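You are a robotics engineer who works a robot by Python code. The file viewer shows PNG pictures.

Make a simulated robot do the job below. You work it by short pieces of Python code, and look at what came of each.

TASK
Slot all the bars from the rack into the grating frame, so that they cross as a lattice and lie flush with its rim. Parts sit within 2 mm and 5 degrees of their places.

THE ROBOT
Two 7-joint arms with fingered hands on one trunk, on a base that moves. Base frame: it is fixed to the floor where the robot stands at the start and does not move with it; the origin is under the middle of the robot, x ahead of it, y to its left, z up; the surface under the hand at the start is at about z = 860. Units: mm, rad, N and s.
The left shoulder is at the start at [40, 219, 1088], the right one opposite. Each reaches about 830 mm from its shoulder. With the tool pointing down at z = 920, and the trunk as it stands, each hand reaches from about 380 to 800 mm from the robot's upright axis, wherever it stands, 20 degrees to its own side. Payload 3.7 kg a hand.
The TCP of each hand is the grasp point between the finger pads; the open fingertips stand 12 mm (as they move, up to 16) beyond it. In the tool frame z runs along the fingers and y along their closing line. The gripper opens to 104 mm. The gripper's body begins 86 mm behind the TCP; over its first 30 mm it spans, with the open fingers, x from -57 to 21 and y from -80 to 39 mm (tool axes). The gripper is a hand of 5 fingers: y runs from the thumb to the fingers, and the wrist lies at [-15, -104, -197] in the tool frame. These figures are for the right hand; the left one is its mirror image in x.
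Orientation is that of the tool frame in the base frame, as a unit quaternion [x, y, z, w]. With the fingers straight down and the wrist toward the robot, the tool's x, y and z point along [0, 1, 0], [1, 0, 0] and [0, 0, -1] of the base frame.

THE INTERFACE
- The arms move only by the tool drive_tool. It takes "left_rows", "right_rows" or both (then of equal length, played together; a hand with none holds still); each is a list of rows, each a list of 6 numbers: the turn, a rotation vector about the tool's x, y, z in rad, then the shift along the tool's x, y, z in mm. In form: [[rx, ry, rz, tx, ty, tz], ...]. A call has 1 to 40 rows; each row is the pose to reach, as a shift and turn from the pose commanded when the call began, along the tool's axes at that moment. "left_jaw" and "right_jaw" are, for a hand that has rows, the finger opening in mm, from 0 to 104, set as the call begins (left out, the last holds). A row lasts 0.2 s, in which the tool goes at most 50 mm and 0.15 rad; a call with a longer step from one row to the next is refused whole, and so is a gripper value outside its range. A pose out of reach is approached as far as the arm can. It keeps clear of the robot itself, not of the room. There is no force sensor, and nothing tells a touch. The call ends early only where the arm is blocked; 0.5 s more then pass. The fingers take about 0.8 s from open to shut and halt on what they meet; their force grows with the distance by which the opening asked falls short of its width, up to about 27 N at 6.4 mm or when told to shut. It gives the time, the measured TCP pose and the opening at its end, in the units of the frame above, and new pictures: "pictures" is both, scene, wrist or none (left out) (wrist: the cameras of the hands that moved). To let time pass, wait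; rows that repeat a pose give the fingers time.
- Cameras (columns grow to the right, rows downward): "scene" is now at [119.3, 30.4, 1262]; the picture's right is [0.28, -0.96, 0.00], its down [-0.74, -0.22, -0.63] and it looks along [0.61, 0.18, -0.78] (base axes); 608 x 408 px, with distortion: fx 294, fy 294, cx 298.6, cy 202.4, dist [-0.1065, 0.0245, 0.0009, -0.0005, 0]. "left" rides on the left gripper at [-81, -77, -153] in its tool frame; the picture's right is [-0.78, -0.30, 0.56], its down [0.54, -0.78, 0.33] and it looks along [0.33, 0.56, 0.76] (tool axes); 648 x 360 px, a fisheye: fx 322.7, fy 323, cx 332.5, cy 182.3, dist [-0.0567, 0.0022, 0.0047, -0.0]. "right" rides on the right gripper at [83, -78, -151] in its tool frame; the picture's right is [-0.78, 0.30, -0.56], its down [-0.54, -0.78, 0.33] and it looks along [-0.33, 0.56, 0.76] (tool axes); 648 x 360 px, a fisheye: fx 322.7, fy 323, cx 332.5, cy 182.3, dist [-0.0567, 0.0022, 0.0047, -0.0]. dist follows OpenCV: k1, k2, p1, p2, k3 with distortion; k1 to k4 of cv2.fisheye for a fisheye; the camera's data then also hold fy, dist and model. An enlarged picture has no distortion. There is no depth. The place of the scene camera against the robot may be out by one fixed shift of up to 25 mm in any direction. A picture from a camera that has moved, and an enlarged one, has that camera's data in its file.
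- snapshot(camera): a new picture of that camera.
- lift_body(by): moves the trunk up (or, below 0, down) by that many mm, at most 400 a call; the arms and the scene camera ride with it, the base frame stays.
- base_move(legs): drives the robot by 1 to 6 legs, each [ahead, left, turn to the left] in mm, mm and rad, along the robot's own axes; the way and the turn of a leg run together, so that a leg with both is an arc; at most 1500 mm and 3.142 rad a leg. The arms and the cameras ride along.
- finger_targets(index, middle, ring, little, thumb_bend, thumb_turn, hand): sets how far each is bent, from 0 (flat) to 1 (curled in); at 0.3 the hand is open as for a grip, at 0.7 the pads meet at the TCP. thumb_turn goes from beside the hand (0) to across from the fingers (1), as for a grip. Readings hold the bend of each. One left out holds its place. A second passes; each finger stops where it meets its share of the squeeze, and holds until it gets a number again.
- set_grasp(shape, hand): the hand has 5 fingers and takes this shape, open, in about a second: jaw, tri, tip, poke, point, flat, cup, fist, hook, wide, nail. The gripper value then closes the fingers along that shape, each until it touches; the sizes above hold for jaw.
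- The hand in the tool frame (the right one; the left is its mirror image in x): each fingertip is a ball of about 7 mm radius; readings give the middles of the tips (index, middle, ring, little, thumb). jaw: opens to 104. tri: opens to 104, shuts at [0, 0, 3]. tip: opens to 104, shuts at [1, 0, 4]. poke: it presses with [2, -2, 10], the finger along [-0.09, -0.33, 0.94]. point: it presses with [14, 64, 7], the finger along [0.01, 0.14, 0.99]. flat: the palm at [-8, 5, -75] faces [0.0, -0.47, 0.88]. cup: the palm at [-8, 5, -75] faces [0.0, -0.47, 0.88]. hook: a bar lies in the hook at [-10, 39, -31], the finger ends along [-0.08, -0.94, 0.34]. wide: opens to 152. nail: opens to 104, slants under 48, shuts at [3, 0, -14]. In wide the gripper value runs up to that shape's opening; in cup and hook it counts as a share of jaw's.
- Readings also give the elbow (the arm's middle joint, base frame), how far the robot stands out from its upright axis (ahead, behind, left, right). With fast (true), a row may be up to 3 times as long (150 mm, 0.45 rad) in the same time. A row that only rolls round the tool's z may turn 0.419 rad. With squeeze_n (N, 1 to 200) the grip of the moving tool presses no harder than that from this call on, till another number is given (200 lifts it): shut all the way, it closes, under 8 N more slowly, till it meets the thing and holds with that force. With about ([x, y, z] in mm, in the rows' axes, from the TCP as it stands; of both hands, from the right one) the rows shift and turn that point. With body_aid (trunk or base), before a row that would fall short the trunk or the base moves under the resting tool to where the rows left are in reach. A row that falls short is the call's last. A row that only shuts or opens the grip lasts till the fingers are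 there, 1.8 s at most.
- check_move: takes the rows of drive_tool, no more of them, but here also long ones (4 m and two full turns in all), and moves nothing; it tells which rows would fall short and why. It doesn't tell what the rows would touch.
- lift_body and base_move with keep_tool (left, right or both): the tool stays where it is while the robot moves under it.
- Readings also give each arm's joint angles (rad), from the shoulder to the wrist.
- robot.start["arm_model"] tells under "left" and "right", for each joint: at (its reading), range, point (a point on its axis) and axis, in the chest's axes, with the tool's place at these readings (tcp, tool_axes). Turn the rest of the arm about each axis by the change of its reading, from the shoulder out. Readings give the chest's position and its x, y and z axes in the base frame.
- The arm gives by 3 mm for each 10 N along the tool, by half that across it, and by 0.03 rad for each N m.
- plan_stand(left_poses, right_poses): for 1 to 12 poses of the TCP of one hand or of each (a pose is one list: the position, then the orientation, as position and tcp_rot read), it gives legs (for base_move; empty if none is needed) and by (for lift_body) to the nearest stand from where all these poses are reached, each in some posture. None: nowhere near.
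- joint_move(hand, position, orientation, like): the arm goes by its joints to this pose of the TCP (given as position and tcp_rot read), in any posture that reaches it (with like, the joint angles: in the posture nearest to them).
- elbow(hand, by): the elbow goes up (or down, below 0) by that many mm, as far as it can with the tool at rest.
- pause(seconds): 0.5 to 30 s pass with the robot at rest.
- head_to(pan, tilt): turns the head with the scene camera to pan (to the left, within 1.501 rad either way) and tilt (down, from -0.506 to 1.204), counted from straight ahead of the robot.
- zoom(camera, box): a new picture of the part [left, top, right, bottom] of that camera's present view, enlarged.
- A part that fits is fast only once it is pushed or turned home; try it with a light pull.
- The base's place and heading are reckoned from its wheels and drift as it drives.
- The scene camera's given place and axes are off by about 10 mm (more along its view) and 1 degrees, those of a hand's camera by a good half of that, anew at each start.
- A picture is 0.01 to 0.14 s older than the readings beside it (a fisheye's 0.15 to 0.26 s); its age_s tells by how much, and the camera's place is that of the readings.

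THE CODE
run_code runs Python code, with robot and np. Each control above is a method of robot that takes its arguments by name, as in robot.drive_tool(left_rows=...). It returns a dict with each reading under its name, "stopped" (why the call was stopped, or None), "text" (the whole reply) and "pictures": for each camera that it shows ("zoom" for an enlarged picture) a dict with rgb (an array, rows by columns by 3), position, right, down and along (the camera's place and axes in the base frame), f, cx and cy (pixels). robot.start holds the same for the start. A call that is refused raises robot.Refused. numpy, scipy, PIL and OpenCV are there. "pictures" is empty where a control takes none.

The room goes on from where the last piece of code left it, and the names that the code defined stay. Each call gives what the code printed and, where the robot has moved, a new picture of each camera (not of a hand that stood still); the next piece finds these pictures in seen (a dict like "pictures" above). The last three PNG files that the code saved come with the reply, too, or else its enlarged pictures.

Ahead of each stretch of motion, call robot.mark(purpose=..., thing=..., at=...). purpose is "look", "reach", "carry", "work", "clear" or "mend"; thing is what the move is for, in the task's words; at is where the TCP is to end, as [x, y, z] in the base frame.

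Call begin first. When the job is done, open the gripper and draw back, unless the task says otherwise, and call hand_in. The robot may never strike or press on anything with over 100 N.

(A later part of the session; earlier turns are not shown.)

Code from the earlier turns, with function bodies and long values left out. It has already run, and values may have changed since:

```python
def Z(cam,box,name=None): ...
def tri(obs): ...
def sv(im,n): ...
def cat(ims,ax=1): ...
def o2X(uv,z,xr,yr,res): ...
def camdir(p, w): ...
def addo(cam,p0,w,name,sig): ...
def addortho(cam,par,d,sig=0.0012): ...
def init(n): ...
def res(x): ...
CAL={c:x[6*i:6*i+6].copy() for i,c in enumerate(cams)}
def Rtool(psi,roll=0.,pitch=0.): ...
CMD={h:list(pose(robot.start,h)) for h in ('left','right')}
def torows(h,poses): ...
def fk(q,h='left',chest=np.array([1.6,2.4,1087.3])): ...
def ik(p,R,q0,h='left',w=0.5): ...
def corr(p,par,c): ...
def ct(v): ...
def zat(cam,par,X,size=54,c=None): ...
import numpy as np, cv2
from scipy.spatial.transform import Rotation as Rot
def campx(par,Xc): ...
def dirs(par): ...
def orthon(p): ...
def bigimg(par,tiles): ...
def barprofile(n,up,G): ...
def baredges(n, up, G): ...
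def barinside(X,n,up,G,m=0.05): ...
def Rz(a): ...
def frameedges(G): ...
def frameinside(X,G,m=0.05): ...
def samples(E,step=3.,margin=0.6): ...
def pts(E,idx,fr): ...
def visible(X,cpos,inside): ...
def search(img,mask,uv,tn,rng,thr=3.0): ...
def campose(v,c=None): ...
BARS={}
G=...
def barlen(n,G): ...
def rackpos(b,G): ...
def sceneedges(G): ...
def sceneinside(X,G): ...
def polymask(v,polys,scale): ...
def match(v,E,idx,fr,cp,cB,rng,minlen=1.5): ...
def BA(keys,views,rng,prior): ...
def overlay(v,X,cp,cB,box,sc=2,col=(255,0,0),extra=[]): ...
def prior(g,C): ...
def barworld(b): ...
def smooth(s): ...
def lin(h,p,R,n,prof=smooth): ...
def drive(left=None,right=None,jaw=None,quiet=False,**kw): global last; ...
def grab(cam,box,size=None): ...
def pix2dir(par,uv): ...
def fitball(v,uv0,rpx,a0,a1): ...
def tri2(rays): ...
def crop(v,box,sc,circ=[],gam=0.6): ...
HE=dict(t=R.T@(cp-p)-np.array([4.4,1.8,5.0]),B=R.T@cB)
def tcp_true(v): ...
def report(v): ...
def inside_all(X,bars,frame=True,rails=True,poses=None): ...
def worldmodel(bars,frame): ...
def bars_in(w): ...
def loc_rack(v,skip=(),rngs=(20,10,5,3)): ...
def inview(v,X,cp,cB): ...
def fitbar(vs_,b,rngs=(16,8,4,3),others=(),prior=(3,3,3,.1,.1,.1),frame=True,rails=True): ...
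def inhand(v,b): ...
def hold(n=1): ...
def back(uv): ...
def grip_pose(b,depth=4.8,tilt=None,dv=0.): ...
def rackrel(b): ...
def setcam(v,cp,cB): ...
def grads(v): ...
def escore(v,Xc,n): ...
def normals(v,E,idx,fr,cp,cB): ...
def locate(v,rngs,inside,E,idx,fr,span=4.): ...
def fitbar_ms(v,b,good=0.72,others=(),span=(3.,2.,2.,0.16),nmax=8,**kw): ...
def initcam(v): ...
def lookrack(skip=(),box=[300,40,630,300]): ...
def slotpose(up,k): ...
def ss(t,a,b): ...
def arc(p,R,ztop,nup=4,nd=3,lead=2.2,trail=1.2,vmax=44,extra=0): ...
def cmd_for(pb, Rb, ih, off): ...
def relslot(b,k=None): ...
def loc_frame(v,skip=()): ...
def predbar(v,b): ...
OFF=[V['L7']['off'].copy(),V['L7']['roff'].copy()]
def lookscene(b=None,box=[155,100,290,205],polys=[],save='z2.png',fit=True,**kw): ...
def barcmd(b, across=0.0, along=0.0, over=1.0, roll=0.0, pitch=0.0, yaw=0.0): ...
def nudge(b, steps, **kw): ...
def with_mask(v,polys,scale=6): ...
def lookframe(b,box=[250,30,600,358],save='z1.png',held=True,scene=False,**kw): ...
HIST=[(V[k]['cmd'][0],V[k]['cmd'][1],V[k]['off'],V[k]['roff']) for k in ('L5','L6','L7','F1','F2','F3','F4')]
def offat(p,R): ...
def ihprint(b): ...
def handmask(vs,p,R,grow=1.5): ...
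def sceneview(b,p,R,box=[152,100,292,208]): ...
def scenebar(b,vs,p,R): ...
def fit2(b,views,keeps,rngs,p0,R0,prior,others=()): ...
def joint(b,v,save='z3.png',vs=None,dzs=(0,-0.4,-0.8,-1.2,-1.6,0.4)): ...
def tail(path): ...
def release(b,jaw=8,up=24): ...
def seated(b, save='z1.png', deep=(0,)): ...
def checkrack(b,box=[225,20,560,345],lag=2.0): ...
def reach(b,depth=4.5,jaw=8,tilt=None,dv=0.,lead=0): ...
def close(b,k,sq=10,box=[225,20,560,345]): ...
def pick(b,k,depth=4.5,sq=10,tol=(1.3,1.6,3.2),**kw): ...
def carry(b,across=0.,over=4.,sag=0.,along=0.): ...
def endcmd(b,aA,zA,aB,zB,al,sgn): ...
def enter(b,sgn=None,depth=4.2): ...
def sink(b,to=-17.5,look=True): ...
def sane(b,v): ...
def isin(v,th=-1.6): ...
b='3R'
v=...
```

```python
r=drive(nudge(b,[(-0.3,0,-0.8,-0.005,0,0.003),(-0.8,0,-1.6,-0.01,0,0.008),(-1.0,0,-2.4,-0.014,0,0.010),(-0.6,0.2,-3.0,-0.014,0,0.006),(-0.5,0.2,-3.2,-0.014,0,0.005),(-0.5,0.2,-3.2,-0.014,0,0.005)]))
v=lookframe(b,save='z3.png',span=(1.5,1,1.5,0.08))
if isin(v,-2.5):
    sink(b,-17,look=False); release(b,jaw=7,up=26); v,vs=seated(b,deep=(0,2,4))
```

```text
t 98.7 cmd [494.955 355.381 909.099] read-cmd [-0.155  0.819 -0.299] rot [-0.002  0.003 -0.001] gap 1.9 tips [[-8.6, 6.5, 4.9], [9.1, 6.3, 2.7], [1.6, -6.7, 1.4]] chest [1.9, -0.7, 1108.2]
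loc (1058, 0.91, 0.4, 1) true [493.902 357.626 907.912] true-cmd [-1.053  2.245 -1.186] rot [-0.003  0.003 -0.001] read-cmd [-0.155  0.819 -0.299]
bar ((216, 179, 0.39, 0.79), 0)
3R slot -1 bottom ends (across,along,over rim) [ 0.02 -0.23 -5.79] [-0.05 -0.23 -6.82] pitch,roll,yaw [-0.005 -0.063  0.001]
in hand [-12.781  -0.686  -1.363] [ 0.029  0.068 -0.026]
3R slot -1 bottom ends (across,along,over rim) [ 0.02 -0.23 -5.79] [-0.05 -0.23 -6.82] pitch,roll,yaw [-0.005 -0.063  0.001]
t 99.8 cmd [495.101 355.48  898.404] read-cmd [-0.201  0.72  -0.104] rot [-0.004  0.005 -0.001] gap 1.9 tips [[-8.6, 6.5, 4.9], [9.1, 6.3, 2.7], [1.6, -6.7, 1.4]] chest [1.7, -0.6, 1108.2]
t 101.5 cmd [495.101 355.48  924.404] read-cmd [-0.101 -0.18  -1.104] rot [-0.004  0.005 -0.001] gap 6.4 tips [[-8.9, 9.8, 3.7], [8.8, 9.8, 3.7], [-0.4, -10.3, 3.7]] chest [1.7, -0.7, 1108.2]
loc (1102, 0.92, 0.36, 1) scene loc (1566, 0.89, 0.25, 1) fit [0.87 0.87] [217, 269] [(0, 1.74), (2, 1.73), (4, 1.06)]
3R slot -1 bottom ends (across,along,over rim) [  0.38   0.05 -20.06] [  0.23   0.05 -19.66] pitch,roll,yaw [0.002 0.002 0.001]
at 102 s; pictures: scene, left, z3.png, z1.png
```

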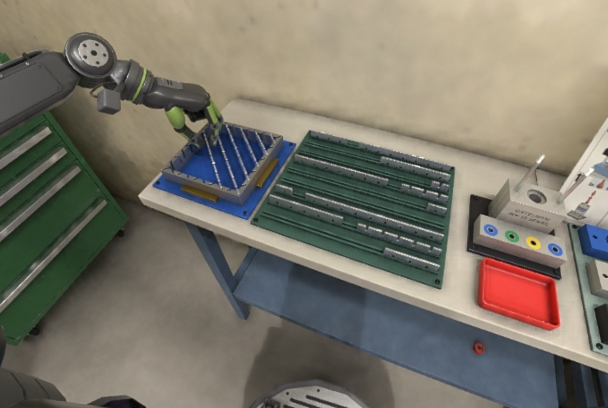

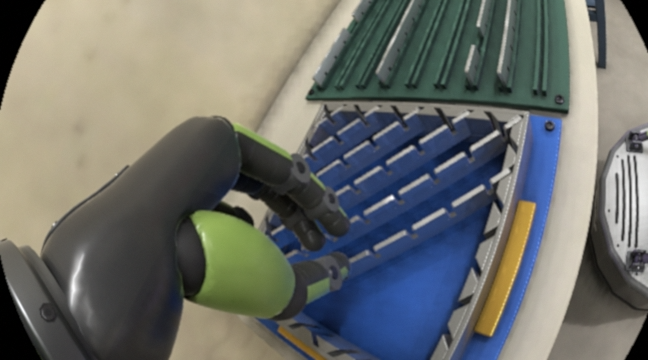

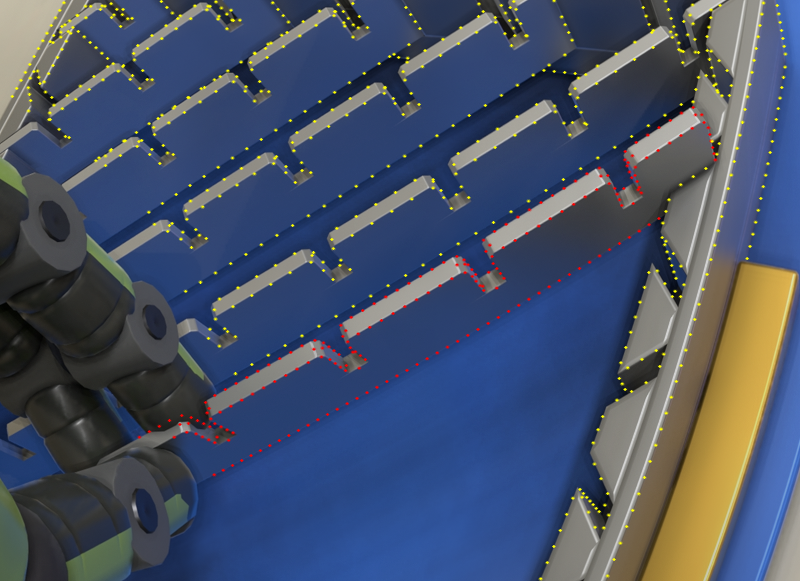

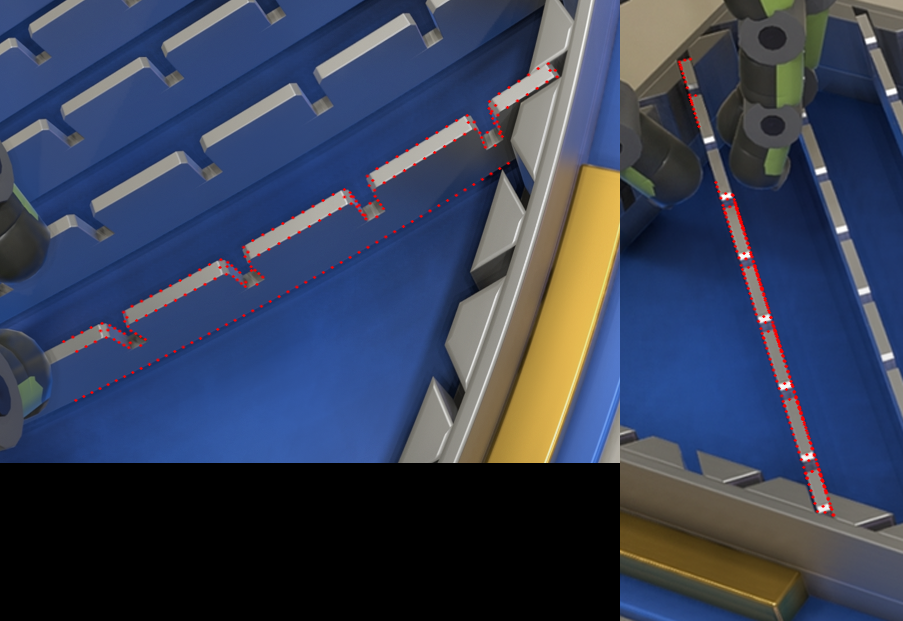

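```python
def enter(b,sgn=None,depth=4.6):
    B=BARS[b]; sgn=(1 if B['k']>0 else -1) if sgn is None else sgn
    m=offat(*CMD['left']); OFF[0]=0.4*OFF[0]+0.6*m[0]; OFF[1]=0.4*OFF[1]+0.6*m[1]
    pl=[(1.0,1.3,1.0,3.8,0.9),(1.0,-1.0,1.0,2.1,0.9),(0.1,-1.8,1.1,1.4,0.9),(-0.9,-2.4,1.3,0.4,0.5),(-0.7,-2.8,1.4,-1.0,-0.5),(-0.5,-3.1,0.7,-1.9,-1.0),(-0.5,-3.4,-0.4,-2.6,-1.0),(-0.5,-3.8,-1.2,-3.3,-0.9),(-0.3,-depth+0.3,-0.6,-depth+0.5,-0.3),(-0.15,-depth,-0.15,-depth,0.1),(-0.15,-depth,-0.15,-depth,0.1)]
    P=[endcmd(b,*q,sgn) for q in pl]; n=2 if Rot.from_matrix(P[0][1]@CMD['left'][1].T).magnitude()>0.035 else 1
    return drive(lin('left',P[0][0],P[0][1],n)+P[1:])
b='1R'; v=pick(b,-2,dv=12.7,sq=11)
v=carry(b,across=-0.5,over=5,sag=0.014)
if sane(b,v):
    r=enter(b); v=lookframe(b,save='z3.png',span=(1.5,1,1.5,0.08))
    if isin(v,-2.2):
        sink(b,-17,look=False); release(b,jaw=7,up=26); v,vs=seated(b,deep=(0,2,4))
```

```text
t 105.9 cmd [402.308 -12.714 885.755] read-cmd [-0.908  1.114  0.845] rot [-0.001 -0.     0.   ] gap 7.7 tips [[-9.0, 10.8, 4.1], [8.1, 10.8, 3.2], [0.3, -11.9, 3.7]] chest [2.6, -1.0, 1108.2]
loc (452, 0.94, 0.48, 1) true [401.746 -11.207 885.558] true-cmd [-0.562  1.507 -0.197] rot [-0.002 -0.002 -0.   ] read-cmd [-0.908  1.114  0.845]
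grip error (across,along,up) [ 0.73 -0.46 -1.5 ]
t 107.2 cmd [402.308 -12.714 885.755] read-cmd [-1.008  1.214  0.545] rot [-0.001 -0.     0.   ] gap 0.1 tips [[-8.6, 7.6, 4.2], [8.8, 6.8, 4.4], [-0.3, -5.8, 3.3]] chest [2.6, -1.0, 1108.2]
loc (396, 0.95, 0.45, 1) true [401.696 -10.53  885.308] true-cmd [-0.612  2.184 -0.447] rot [-0.002 -0.001 -0.   ] read-cmd [-1.008  1.214  0.545]
bar ((131, 121, 0.39, 0.89), 0) bar vs its rack place [0.756 0.186 0.321] [0.006 0.034 0.002]
in hand [-12.72   0.54  -1.13] pitch,roll,yaw [0.007 0.118 0.003]
t 112.1 cmd [478.646 375.903 920.394] read-cmd [-0.346 -0.303  0.006] rot [0.001 0.002 0.003] gap 0.0 tips [[-8.7, 6.4, 3.0], [8.8, 6.8, 4.4], [-0.3, -5.8, 3.3]] chest [2.3, -0.0, 1109.4]
loc (1233, 0.94, 0.36, 1) true [477.113 379.494 919.247] true-cmd [-1.532  3.592 -1.147] rot [-0.001  0.001  0.004] read-cmd [-0.346 -0.303  0.006]
bar ((173, 153, 0.47, 0.83), 0)
1R slot -2 bottom ends (across,along,over rim) [-0.78  0.37  5.41] [-2.17  0.35  3.85] pitch,roll,yaw [-0.011 -0.026  0.01 ]
in hand [-12.664   0.411  -1.103] [0.007 0.09  0.011]
t 114.6 cmd [479.394 374.639 911.058] read-cmd [ 0.606  0.661 -0.558] rot [-0.002  0.005 -0.001] gap 0.0 tips [[-8.7, 6.4, 3.0], [9.3, 6.6, 4.0], [-0.5, -6.3, 2.5]] chest [2.3, 0.1, 1109.4]
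loc (1226, 0.93, 0.37, 1) true [478.033 376.394 910.064] true-cmd [-1.362  1.754 -0.994] rot [-0.002  0.003  0.001] read-cmd [ 0.606  0.661 -0.558]
bar ((173, 164, 0.3, 0.91), 0)
1R slot -2 bottom ends (across,along,over rim) [ 0.28 -0.85 -3.4 ] [ 0.48 -0.87 -5.71] pitch,roll,yaw [-0.017  0.022 -0.002]
in hand [-12.533   0.369  -1.243] [-0.009  0.111  0.012]
1R slot -2 bottom ends (across,along,over rim) [ 0.28 -0.85 -3.4 ] [ 0.48 -0.87 -5.71] pitch,roll,yaw [-0.017  0.022 -0.002]
t 115.8 cmd [479.696 375.37  898.615] read-cmd [ 0.304  0.13  -0.115] rot [-0.005  0.004 -0.   ] gap 0.0 tips [[-8.7, 6.4, 3.0], [9.3, 6.6, 4.0], [-0.5, -6.3, 2.5]] chest [2.4, 0.1, 1109.4]
t 117.6 cmd [479.696 375.37  924.615] read-cmd [0.504 0.33  1.385] rot [-0.004  0.002  0.002] gap 6.5 tips [[-9.1, 10.9, 4.5], [8.6, 10.1, 3.2], [0.1, -11.2, 3.0]] chest [2.2, -0.1, 1109.4]
loc (1262, 0.95, 0.35, 1) scene loc (1811, 0.89, 0.23, 1) fit [0.89 0.74] [164, 179] [(2, 1.62), (0, 1.62), (4, 0.92)]
1R slot -2 bottom ends (across,along,over rim) [  0.3    0.63 -19.89] [  0.32   0.63 -19.62] pitch,roll,yaw [ 0.002 -0.    -0.   ]
at 118 s; pictures: scene, left, z2.png, z3.png, z1.png
```

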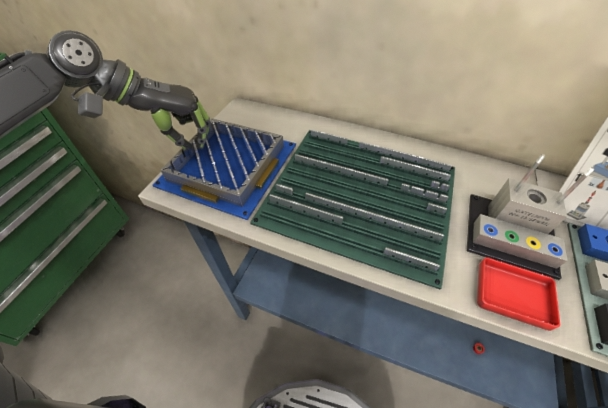

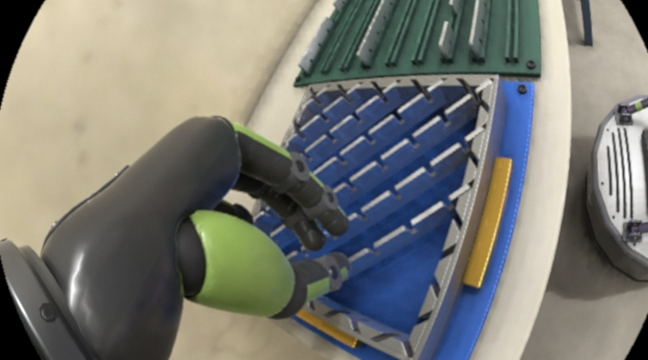

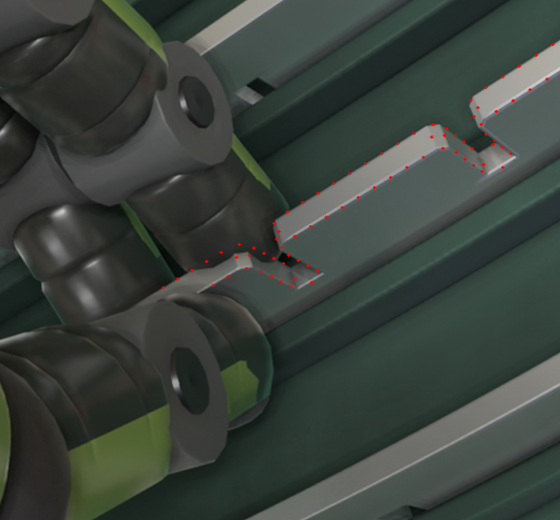

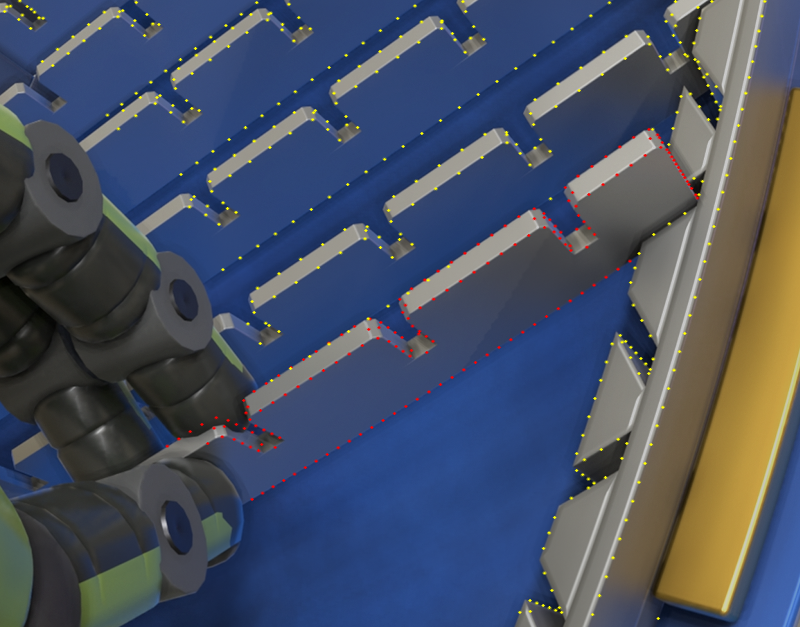

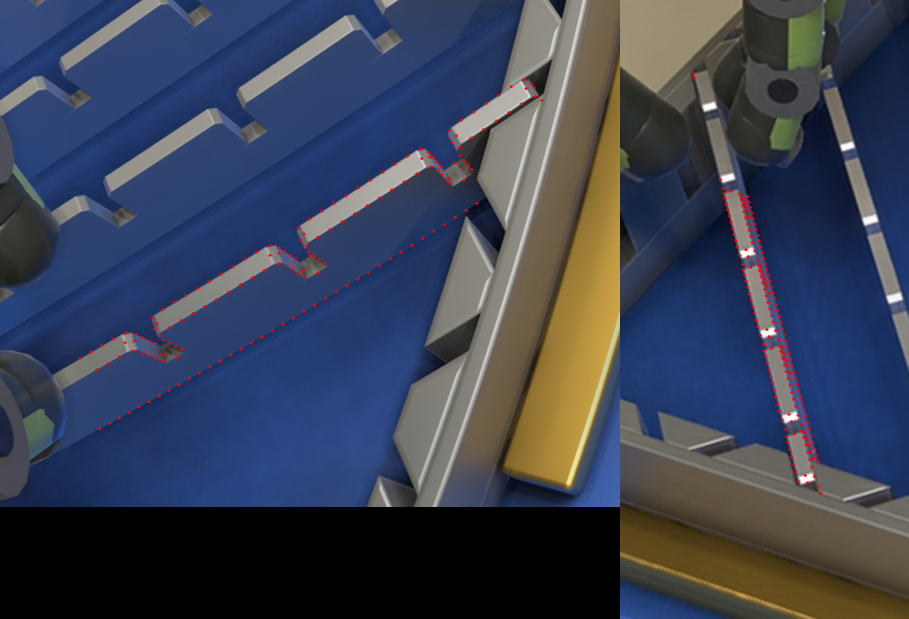

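```python
def enter(b,sgn=None,depth=4.6,wl=0.25):
    B=BARS[b]; sgn=(1 if B['k']>0 else -1) if sgn is None else sgn
    HIST.pop(); m=offat(*CMD['left']); OFF[0]=wl*OFF[0]+(1-wl)*m[0]; OFF[1]=0.4*OFF[1]+0.6*m[1]
    pl=[(1.0,1.3,1.0,3.8,0.9),(1.0,-1.0,1.0,2.1,0.9),(0.1,-1.8,1.1,1.4,0.9),(-0.9,-2.4,1.3,0.4,0.5),(-0.7,-2.8,1.4,-1.0,-0.5),(-0.5,-3.1,0.7,-1.9,-1.0),(-0.5,-3.4,-0.4,-2.6,-1.0),(-0.5,-3.8,-1.2,-3.3,-0.9),(-0.3,-depth+0.3,-0.6,-depth+0.5,-0.3),(-0.15,-depth,-0.15,-depth,0.1),(-0.15,-depth,-0.15,-depth,0.1)]
    P=[endcmd(b,*q,sgn) for q in pl]; n=2 if Rot.from_matrix(P[0][1]@CMD['left'][1].T).magnitude()>0.035 else 1
    return drive(lin('left',P[0][0],P[0][1],n)+P[1:])
b='5R'; v=pick(b,-3,dv=12.7,sq=8)
v=carry(b,across=-0.5,over=4.5,sag=0.008)
keep=(BARS[b]['ih'],BARS[b]['pose'],[o.copy() for o in OFF]); vs=joint(b,v,dzs=(0,),save='z1.png')
```

```text
t 122.1 cmd [514.663 -51.218 885.656] read-cmd [-1.463  0.618  1.344] rot [-0.001  0.001 -0.002] gap 7.5 tips [[-9.1, 10.9, 4.5], [8.8, 10.5, 3.2], [0.3, -12.2, 3.4]] chest [2.9, -2.9, 1111.6]
loc (170, 0.89, 0.19, 1) true [514.612 -49.855 885.862] true-cmd [-0.051  1.364  0.207] rot [-0.004  0.002 -0.003] read-cmd [-1.463  0.618  1.344]
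grip error (across,along,up) [ 1.12 -0.65 -1.2 ]
t 123.2 cmd [514.663 -51.218 885.656] read-cmd [-1.463  0.518  1.144] rot [-0.001  0.001 -0.002] gap 0.8 tips [[-9.1, 7.4, 4.2], [8.9, 7.4, 3.3], [1.0, -6.9, 3.5]] chest [2.9, -2.8, 1111.6]
loc (133, 0.94, 0.19, 1) true [513.836 -48.156 886.426] true-cmd [-0.827  3.063  0.771] rot [-0.004  0.001 -0.003] read-cmd [-1.463  0.518  1.144]
bar ((96, 79, 0.27, 0.79), 0) bar vs its rack place [0.135 0.28  0.86 ] [ 0.01  -0.002  0.   ]
in hand [-13.37   0.33  -0.54] pitch,roll,yaw [0.013 0.079 0.003]
t 128.8 cmd [462.983 396.415 920.478] read-cmd [0.417 0.685 0.422] rot [-0.002  0.003  0.001] gap 0.0 tips [[-8.7, 5.6, 3.9], [8.3, 7.7, 2.9], [1.0, -6.9, 3.5]] chest [1.3, 0.4, 1110.9]
loc (1299, 0.94, 0.38, 1) true [462.635 399.973 920.301] true-cmd [-0.348  3.559 -0.177] rot [-0.003  0.001  0.002] read-cmd [0.417 0.685 0.422]
bar ((127, 119, 0.45, 0.9), 0)
5R slot -3 bottom ends (across,along,over rim) [-2.96  1.15  4.99] [0.09 1.09 4.25] pitch,roll,yaw [-0.009 -0.015 -0.036]
in hand [-13.462  -0.368  -0.073] [ 0.009  0.065 -0.033]
scene loc (2014, 0.9, 0.23, 1) joint [0.81 0.71] lag 0 [(0, 0, 1.52), (-1, 0, 1.51), (1, 0, 1.51)]
in hand [-13.37  -0.15   0.37] pitch,roll,yaw [ 0.005  0.067 -0.035]
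5R slot -3 bottom ends (across,along,over rim) [-2.85  1.17  4.71] [0.41 1.1  3.67] pitch,roll,yaw [-0.013 -0.013 -0.039]
at 129 s; pictures: scene, left, z2.png, z1.png
```

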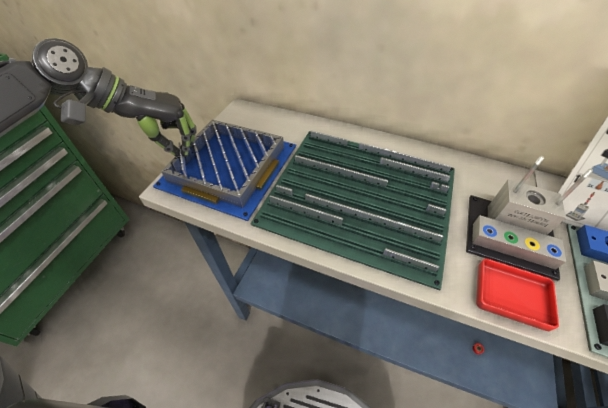

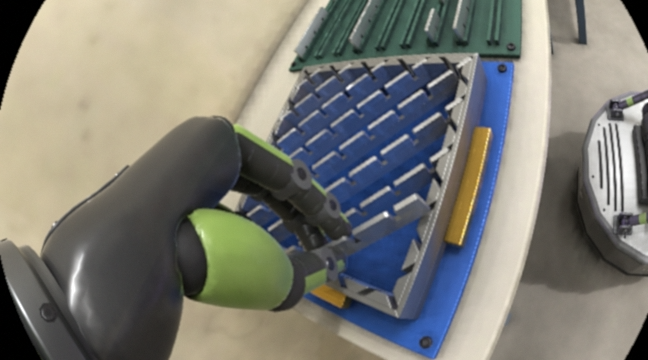

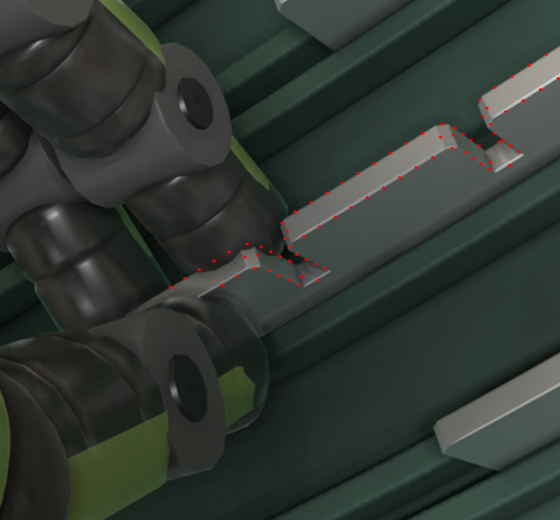

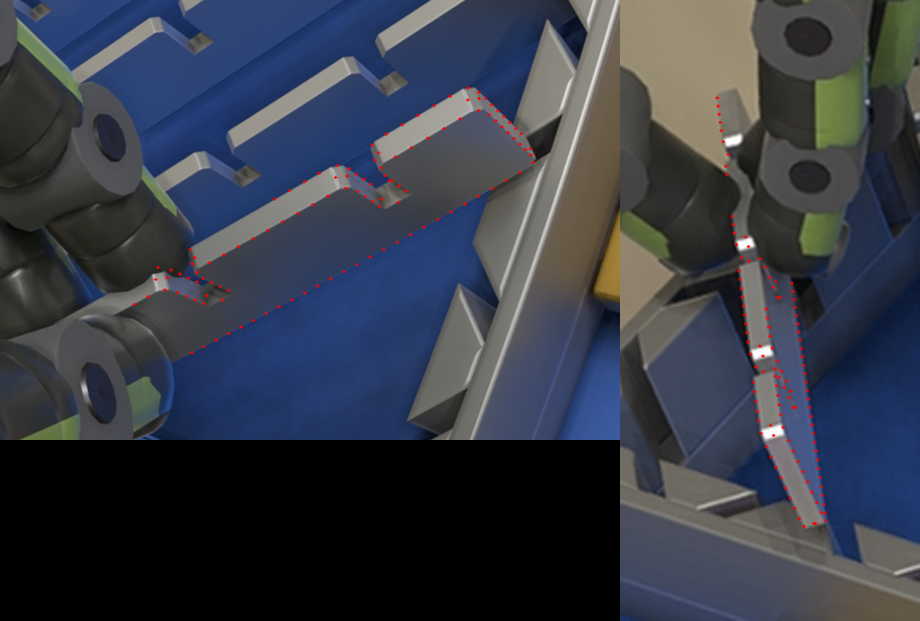

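```python
r=enter(b); v=lookframe(b,save='z3.png',span=(1.5,1,1.5,0.08))
if isin(v,-2.2):
    sink(b,-10.5,look=False); release(b,jaw=7,up=20); v,vs=seated(b,deep=(0,2,4,7))
```

```text
t 131.4 cmd [463.199 395.711 912.277] read-cmd [0.501 0.289 0.223] rot [ 0.002 -0.004 -0.001] gap 0.0 tips [[-8.7, 5.6, 3.9], [8.3, 7.7, 2.9], [0.1, -7.5, 3.1]] chest [1.5, 0.5, 1110.9]
loc (1310, 0.93, 0.38, 1) true [461.893 396.915 912.267] true-cmd [-1.306  1.204 -0.01 ] rot [-0.001 -0.004 -0.001] read-cmd [0.501 0.289 0.223]
bar ((120, 114, 0.36, 0.88), 0)
5R slot -3 bottom ends (across,along,over rim) [ 0.85 -0.81 -3.05] [ 0.39 -0.81 -3.73] pitch,roll,yaw [-0.008  0.017  0.005]
in hand [-12.918  -0.06   -0.328] [-0.008  0.086 -0.027]
5R slot -3 bottom ends (across,along,over rim) [ 0.85 -0.81 -3.05] [ 0.39 -0.81 -3.73] pitch,roll,yaw [-0.008  0.017  0.005]
t 132.3 cmd [463.391 396.635 905.164] read-cmd [-0.791 -0.635  1.036] rot [-0.004  0.002 -0.001] gap 0.0 tips [[-9.4, 6.7, 4.8], [8.3, 7.7, 2.9], [0.1, -7.5, 3.1]] chest [1.3, 0.3, 1110.9]
t 134.0 cmd [463.391 396.635 925.164] read-cmd [-0.291 -0.035  1.136] rot [-0.002 -0.002 -0.003] gap 6.8 tips [[-9.4, 10.2, 4.6], [8.8, 10.4, 4.2], [1.4, -10.6, 2.3]] chest [1.3, 0.3, 1110.9]
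loc (1341, 0.95, 0.37, 1) scene loc (2029, 0.9, 0.22, 1) fit [0.89 0.72] [113, 127] [(0, 1.62), (2, 1.6), (4, 0.96), (7, 0.81)]
5R slot -3 bottom ends (across,along,over rim) [  0.1    0.02 -19.82] [  0.24   0.02 -19.63] pitch,roll,yaw [ 0.002 -0.001 -0.002]
at 134 s; pictures: scene, left, z3.png, z1.png
```

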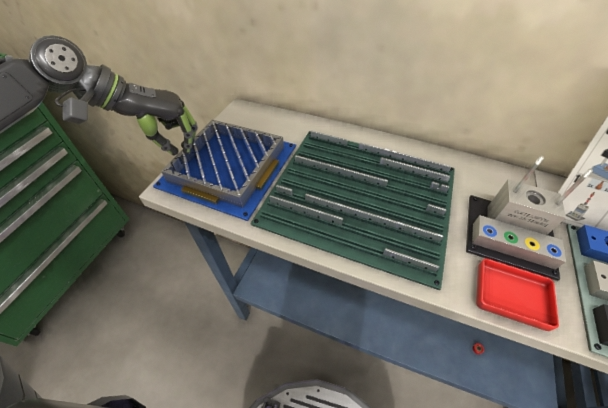

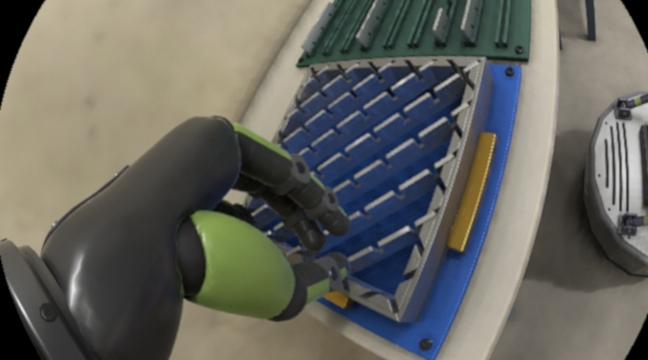

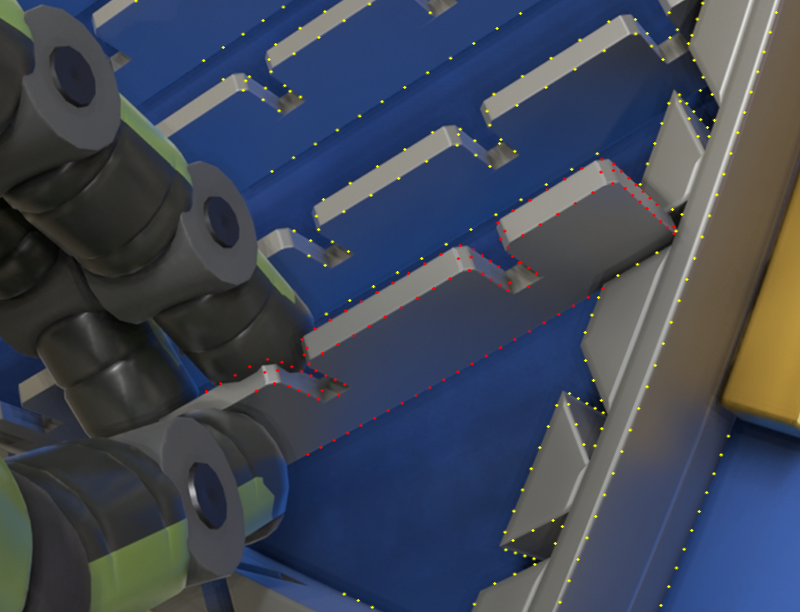

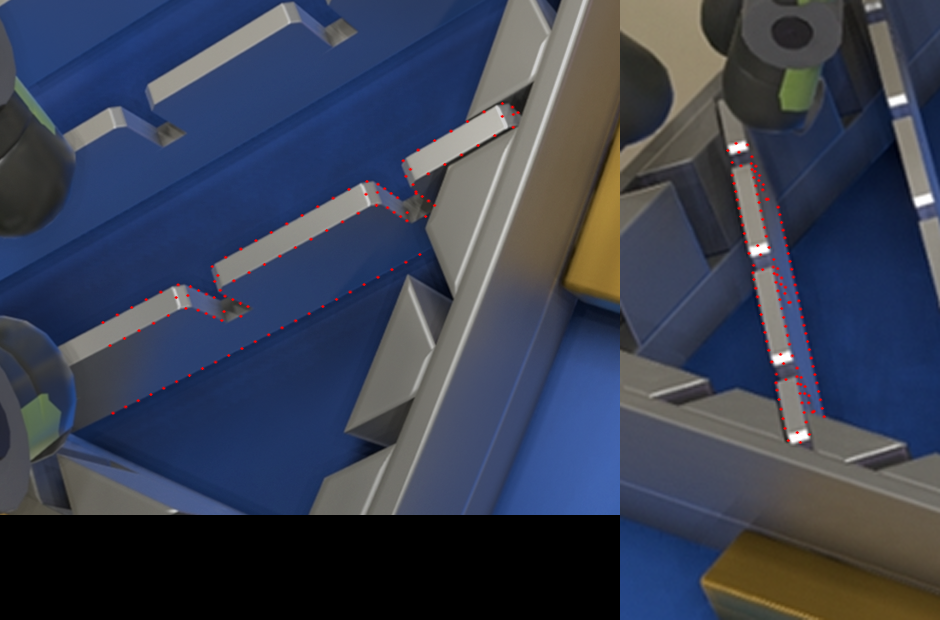

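```python
ps_=robot.snapshot(camera='scene')['pictures']['scene']; pr_=robot.snapshot(camera='right')['pictures']['right']
za=Z('scene',[470,125,608,265]); zb=Z('right',[60,160,230,330])
sv(cat([za['rgb'],zb['rgb']]),'z1.png'); print(za['rgb'].shape)
```

```text
(410, 608, 3)
at 134 s; pictures: z1.png
```

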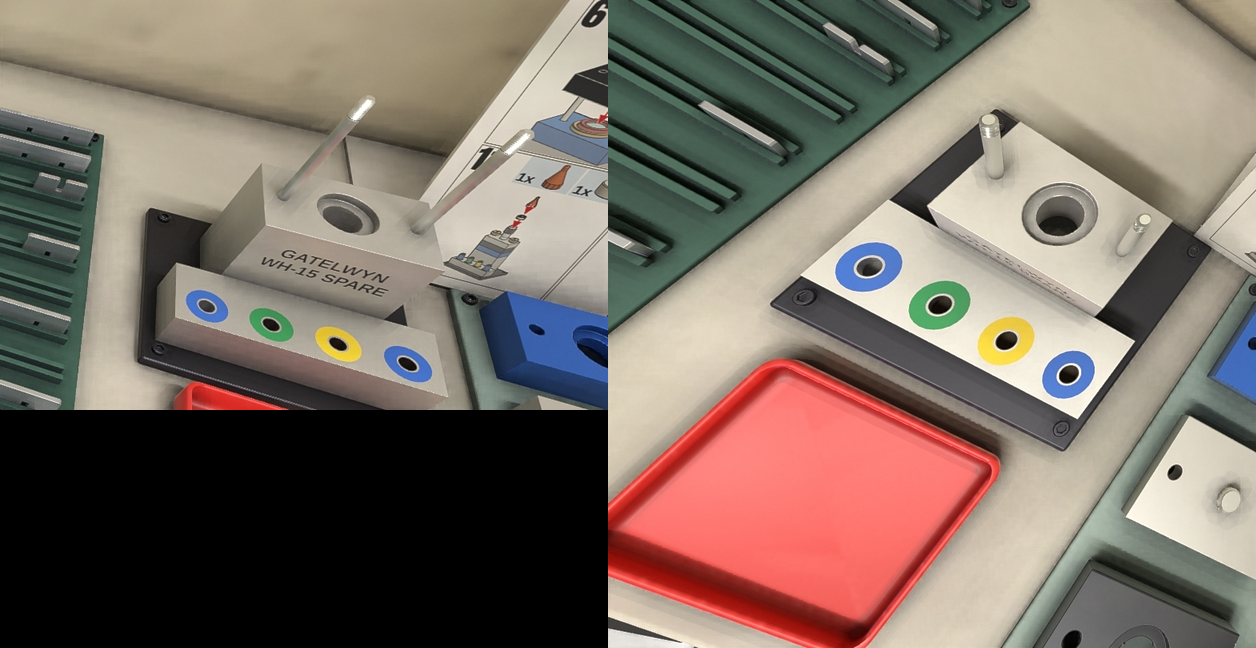

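```python
ca=corr(za,ps_,CAL['scene']); cb=corr(zb,pr_,CAL['right'])
for a,b_ in [((370,99),(989-608,120)),((529,133),(1144-608,218)),((283,197),(994-608,175))]:
    print(tri([(ca,a),(cb,b_)]))
for bb in ('6R','4R'):
    tg,Rg=grip_pose(bb,3.8,None,3.5); print(bb,tg,'camera',tg+Rg@HE['t'],tg+Rg@np.array([-81,-77,-153]))
```

```text
(array([ 496.899, -190.678, 1017.941]), [array([0. , 0.1]), array([-0. , -0.1])])
(array([ 489.727, -255.529, 1018.259]), [array([-1.1, -0.7]), array([0.3, 1.2])])
(array([ 495.999, -190.22 ,  944.352]), [array([0.4, 0.5]), array([-0.2, -0.7])])
6R [538.577 -87.22  885.758] camera [ 450.146 -157.415 1020.282] [ 441.345 -158.103 1032.115]
4R [480.924 -80.937 885.758] camera [ 392.492 -151.132 1020.282] [ 383.692 -151.82  1032.115]
at 134 s; pictures: none, as the robot has not moved
```

```python
b='6R'; v=reach(b,depth=4.0,dv=3.8)
```

```text
t 139.1 cmd [539.746 -89.424 885.717] read-cmd [ 0.454 -1.276  0.783] rot [ 0.002 -0.     0.002] gap 8.4 tips [[-9.4, 10.2, 4.6], [9.4, 12.0, 4.2], [0.1, -12.0, 2.9]] chest [3.2, -2.5, 1110.0]
loc (57, 0.74, 0.21, 1) true [539.241 -88.994 885.682] true-cmd [-0.505  0.43  -0.035] rot [-0.     0.002  0.   ] read-cmd [ 0.454 -1.276  0.783]
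grip error (across,along,up) [ 0.85 -1.99 -1.88]
at 139 s; pictures: scene, left, z2.png
```

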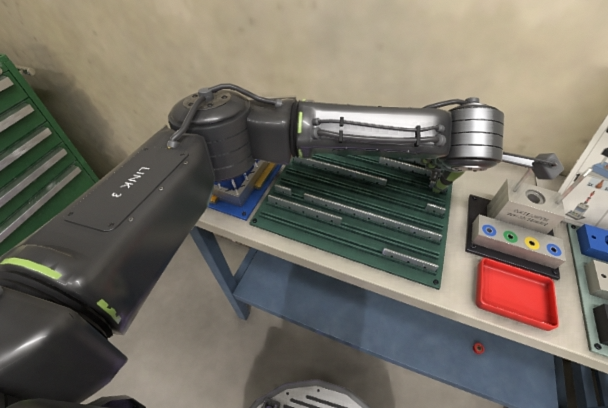

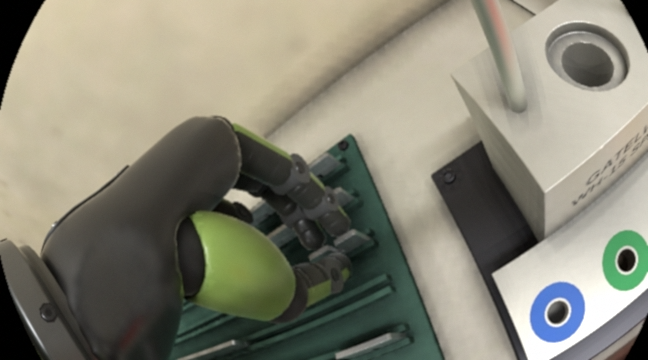

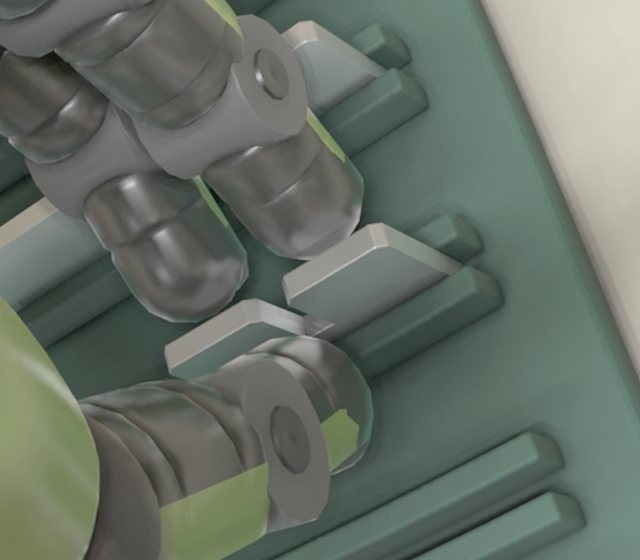

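```python
v=close(b,-4,sq=6); B=BARS[b]
```

```text
t 140.0 cmd [539.746 -89.424 885.717] read-cmd [ 0.454 -1.176  0.783] rot [ 0.002 -0.     0.002] gap 1.2 tips [[-7.7, 5.8, 4.0], [9.0, 7.0, 2.9], [-0.3, -8.3, 1.6]] chest [3.2, -2.5, 1109.9]
loc (39, 0.79, 0.17, 1) true [539.782 -88.051 886.878] true-cmd [0.036 1.373 1.161] rot [-0.     0.001  0.001] read-cmd [ 0.454 -1.176  0.783]
bar ((21, 21, 0.15, 0.86), 0) bar vs its rack place [ 0.767  1.429 -3.253] [-0.029 -0.019 -0.01 ]
in hand [-1.38 -0.57  3.93] pitch,roll,yaw [-0.031  0.062 -0.009]
at 140 s; pictures: scene, left, z2.png
```

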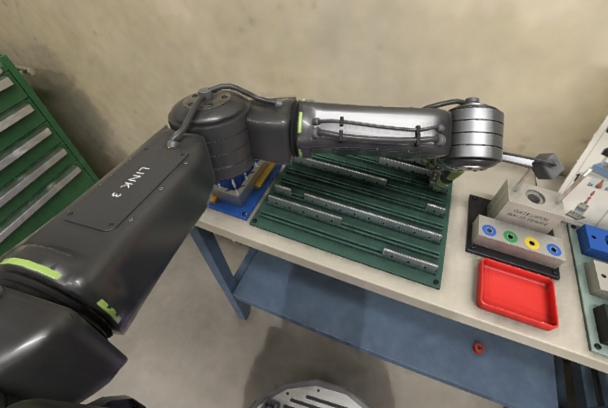

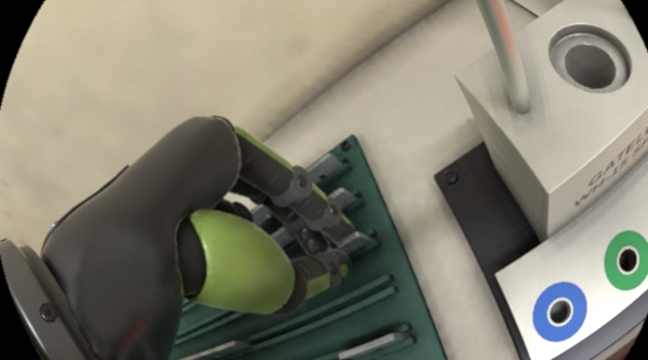

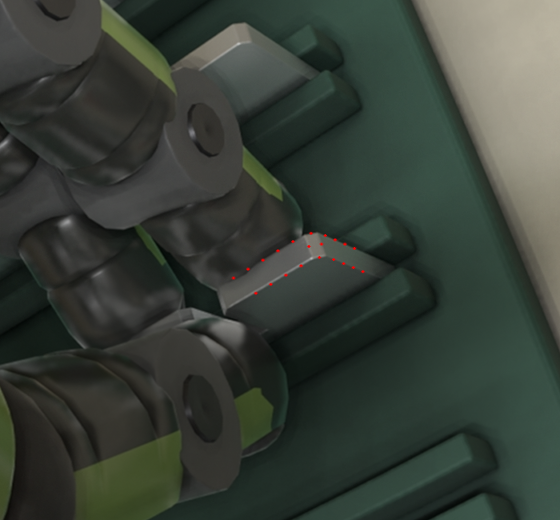

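```python
ih=B['ih']; ry=ih[0]-HE['t']; ry/=ry[2]; B['ih']=(ih[0]-3.1*ry,ih[1]); ihprint(b); HIST.pop()
v=carry(b,across=-0.5,over=5)
pb,Rb=B['pose']; p,R=tcp_true(v); ry=R@ry; B['pose']=(pb+ry*(0.8-B['ih'][0][2]),Rb)
vs=joint(b,v,dzs=(0,-0.5,0.5),save='z1.png')
```

```text
in hand [-3.06 -2.04  0.83] pitch,roll,yaw [-0.031  0.062 -0.009]
t 146.0 cmd [440.026 408.571 922.713] read-cmd [-0.926  1.129 -0.613] rot [0.002 0.005 0.003] gap 0.1 tips [[-9.8, 5.2, 3.0], [8.8, 6.0, 3.4], [0.0, -8.7, 2.8]] chest [1.2, -0.5, 1111.5]
loc (1272, 0.94, 0.39, 1) true [438.953 410.762 921.91 ] true-cmd [-1.074  2.191 -0.804] rot [0.001 0.005 0.006] read-cmd [-0.926  1.129 -0.613]
bar ((40, 37, 0.07, 0.88), 0)
6R slot -4 bottom ends (across,along,over rim) [1.59 2.55 2.01] [2.43 2.54 2.23] pitch,roll,yaw [ 0.007  0.021 -0.026]
in hand [-0.788  0.744  3.83 ] [-0.025  0.077 -0.041]
scene loc (2106, 0.9, 0.22, 1) joint [0.92 0.82] lag 0 [(1.5, 0, 1.74), (0, 0, 1.74), (-1.5, 0, 1.71), (0, -0.5, 1.66)]
in hand [-2.23 -0.86  0.34] pitch,roll,yaw [-0.016  0.066 -0.04 ]
6R slot -4 bottom ends (across,along,over rim) [0.04 1.15 5.21] [0.86 1.14 5.72] pitch,roll,yaw [ 0.016  0.01  -0.026]
at 146 s; pictures: scene, left, z1.png
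```

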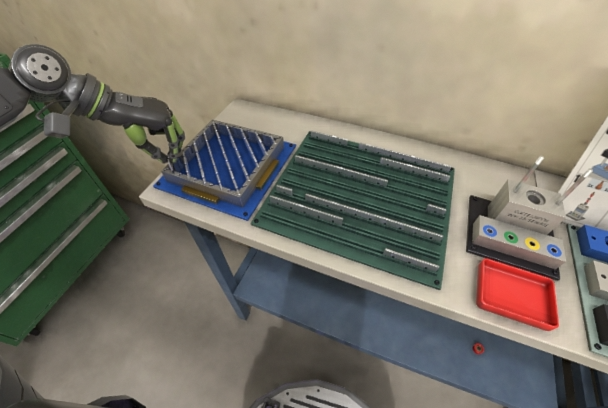

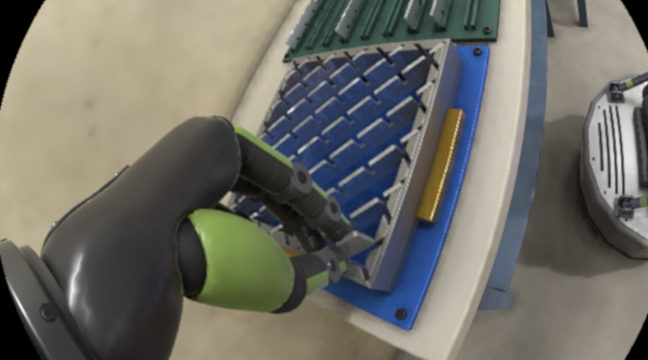

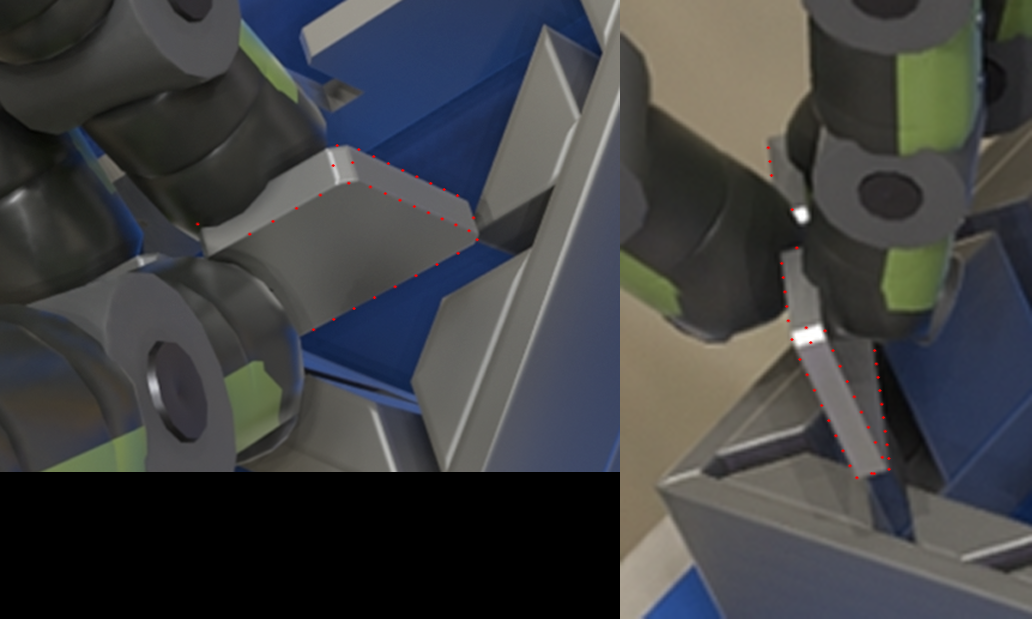

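```python
ihk=B['ih']
r=enter(b,depth=5.0); v=lookframe(b,save=None,span=(1.5,1,1.5,0.08))
pb,Rb=B['pose']; p,R=tcp_true(v); ry=B['ih'][0]-HE['t']; ry/=ry[2]; B['pose']=(pb+R@ry*(ihk[0][2]-B['ih'][0][2]),Rb)
vs=joint(b,v,dzs=(0,),save='z1.png')
```

```text
t 148.3 cmd [439.135 408.573 912.132] read-cmd [ 0.865 -0.373  0.068] rot [-0.003 -0.001 -0.002] gap 0.1 tips [[-9.0, 6.6, 4.6], [9.1, 7.1, 4.0], [0.0, -8.7, 2.8]] chest [1.2, -0.5, 1111.5]
loc (1225, 0.93, 0.4, 1) true [438.496 410.059 911.898] true-cmd [-0.639  1.486 -0.234] rot [-0.004  0.    -0.   ] read-cmd [ 0.865 -0.373  0.068]
bar ((30, 27, 0.14, 0.87), 0)
6R slot -4 bottom ends (across,along,over rim) [ 0.83  0.56 -5.81] [ 1.07  0.56 -5.59] pitch,roll,yaw [ 0.007  0.046 -0.007]
in hand [-1.865 -0.033  1.601] [-0.009  0.115 -0.044]
scene loc (2078, 0.9, 0.23, 1) joint [0.85 0.72] lag 0 [(0, 0, 1.57), (1.5, 0, 1.53), (-1.5, 0, 1.41), (3, 0, 1.15)]
in hand [-2.32 -0.64  0.39] pitch,roll,yaw [-0.012  0.12  -0.038]
6R slot -4 bottom ends (across,along,over rim) [ 0.17 -0.01 -4.59] [ 0.21 -0.01 -4.49] pitch,roll,yaw [ 0.003  0.05  -0.001]
at 148 s; pictures: scene, left, z1.png
```

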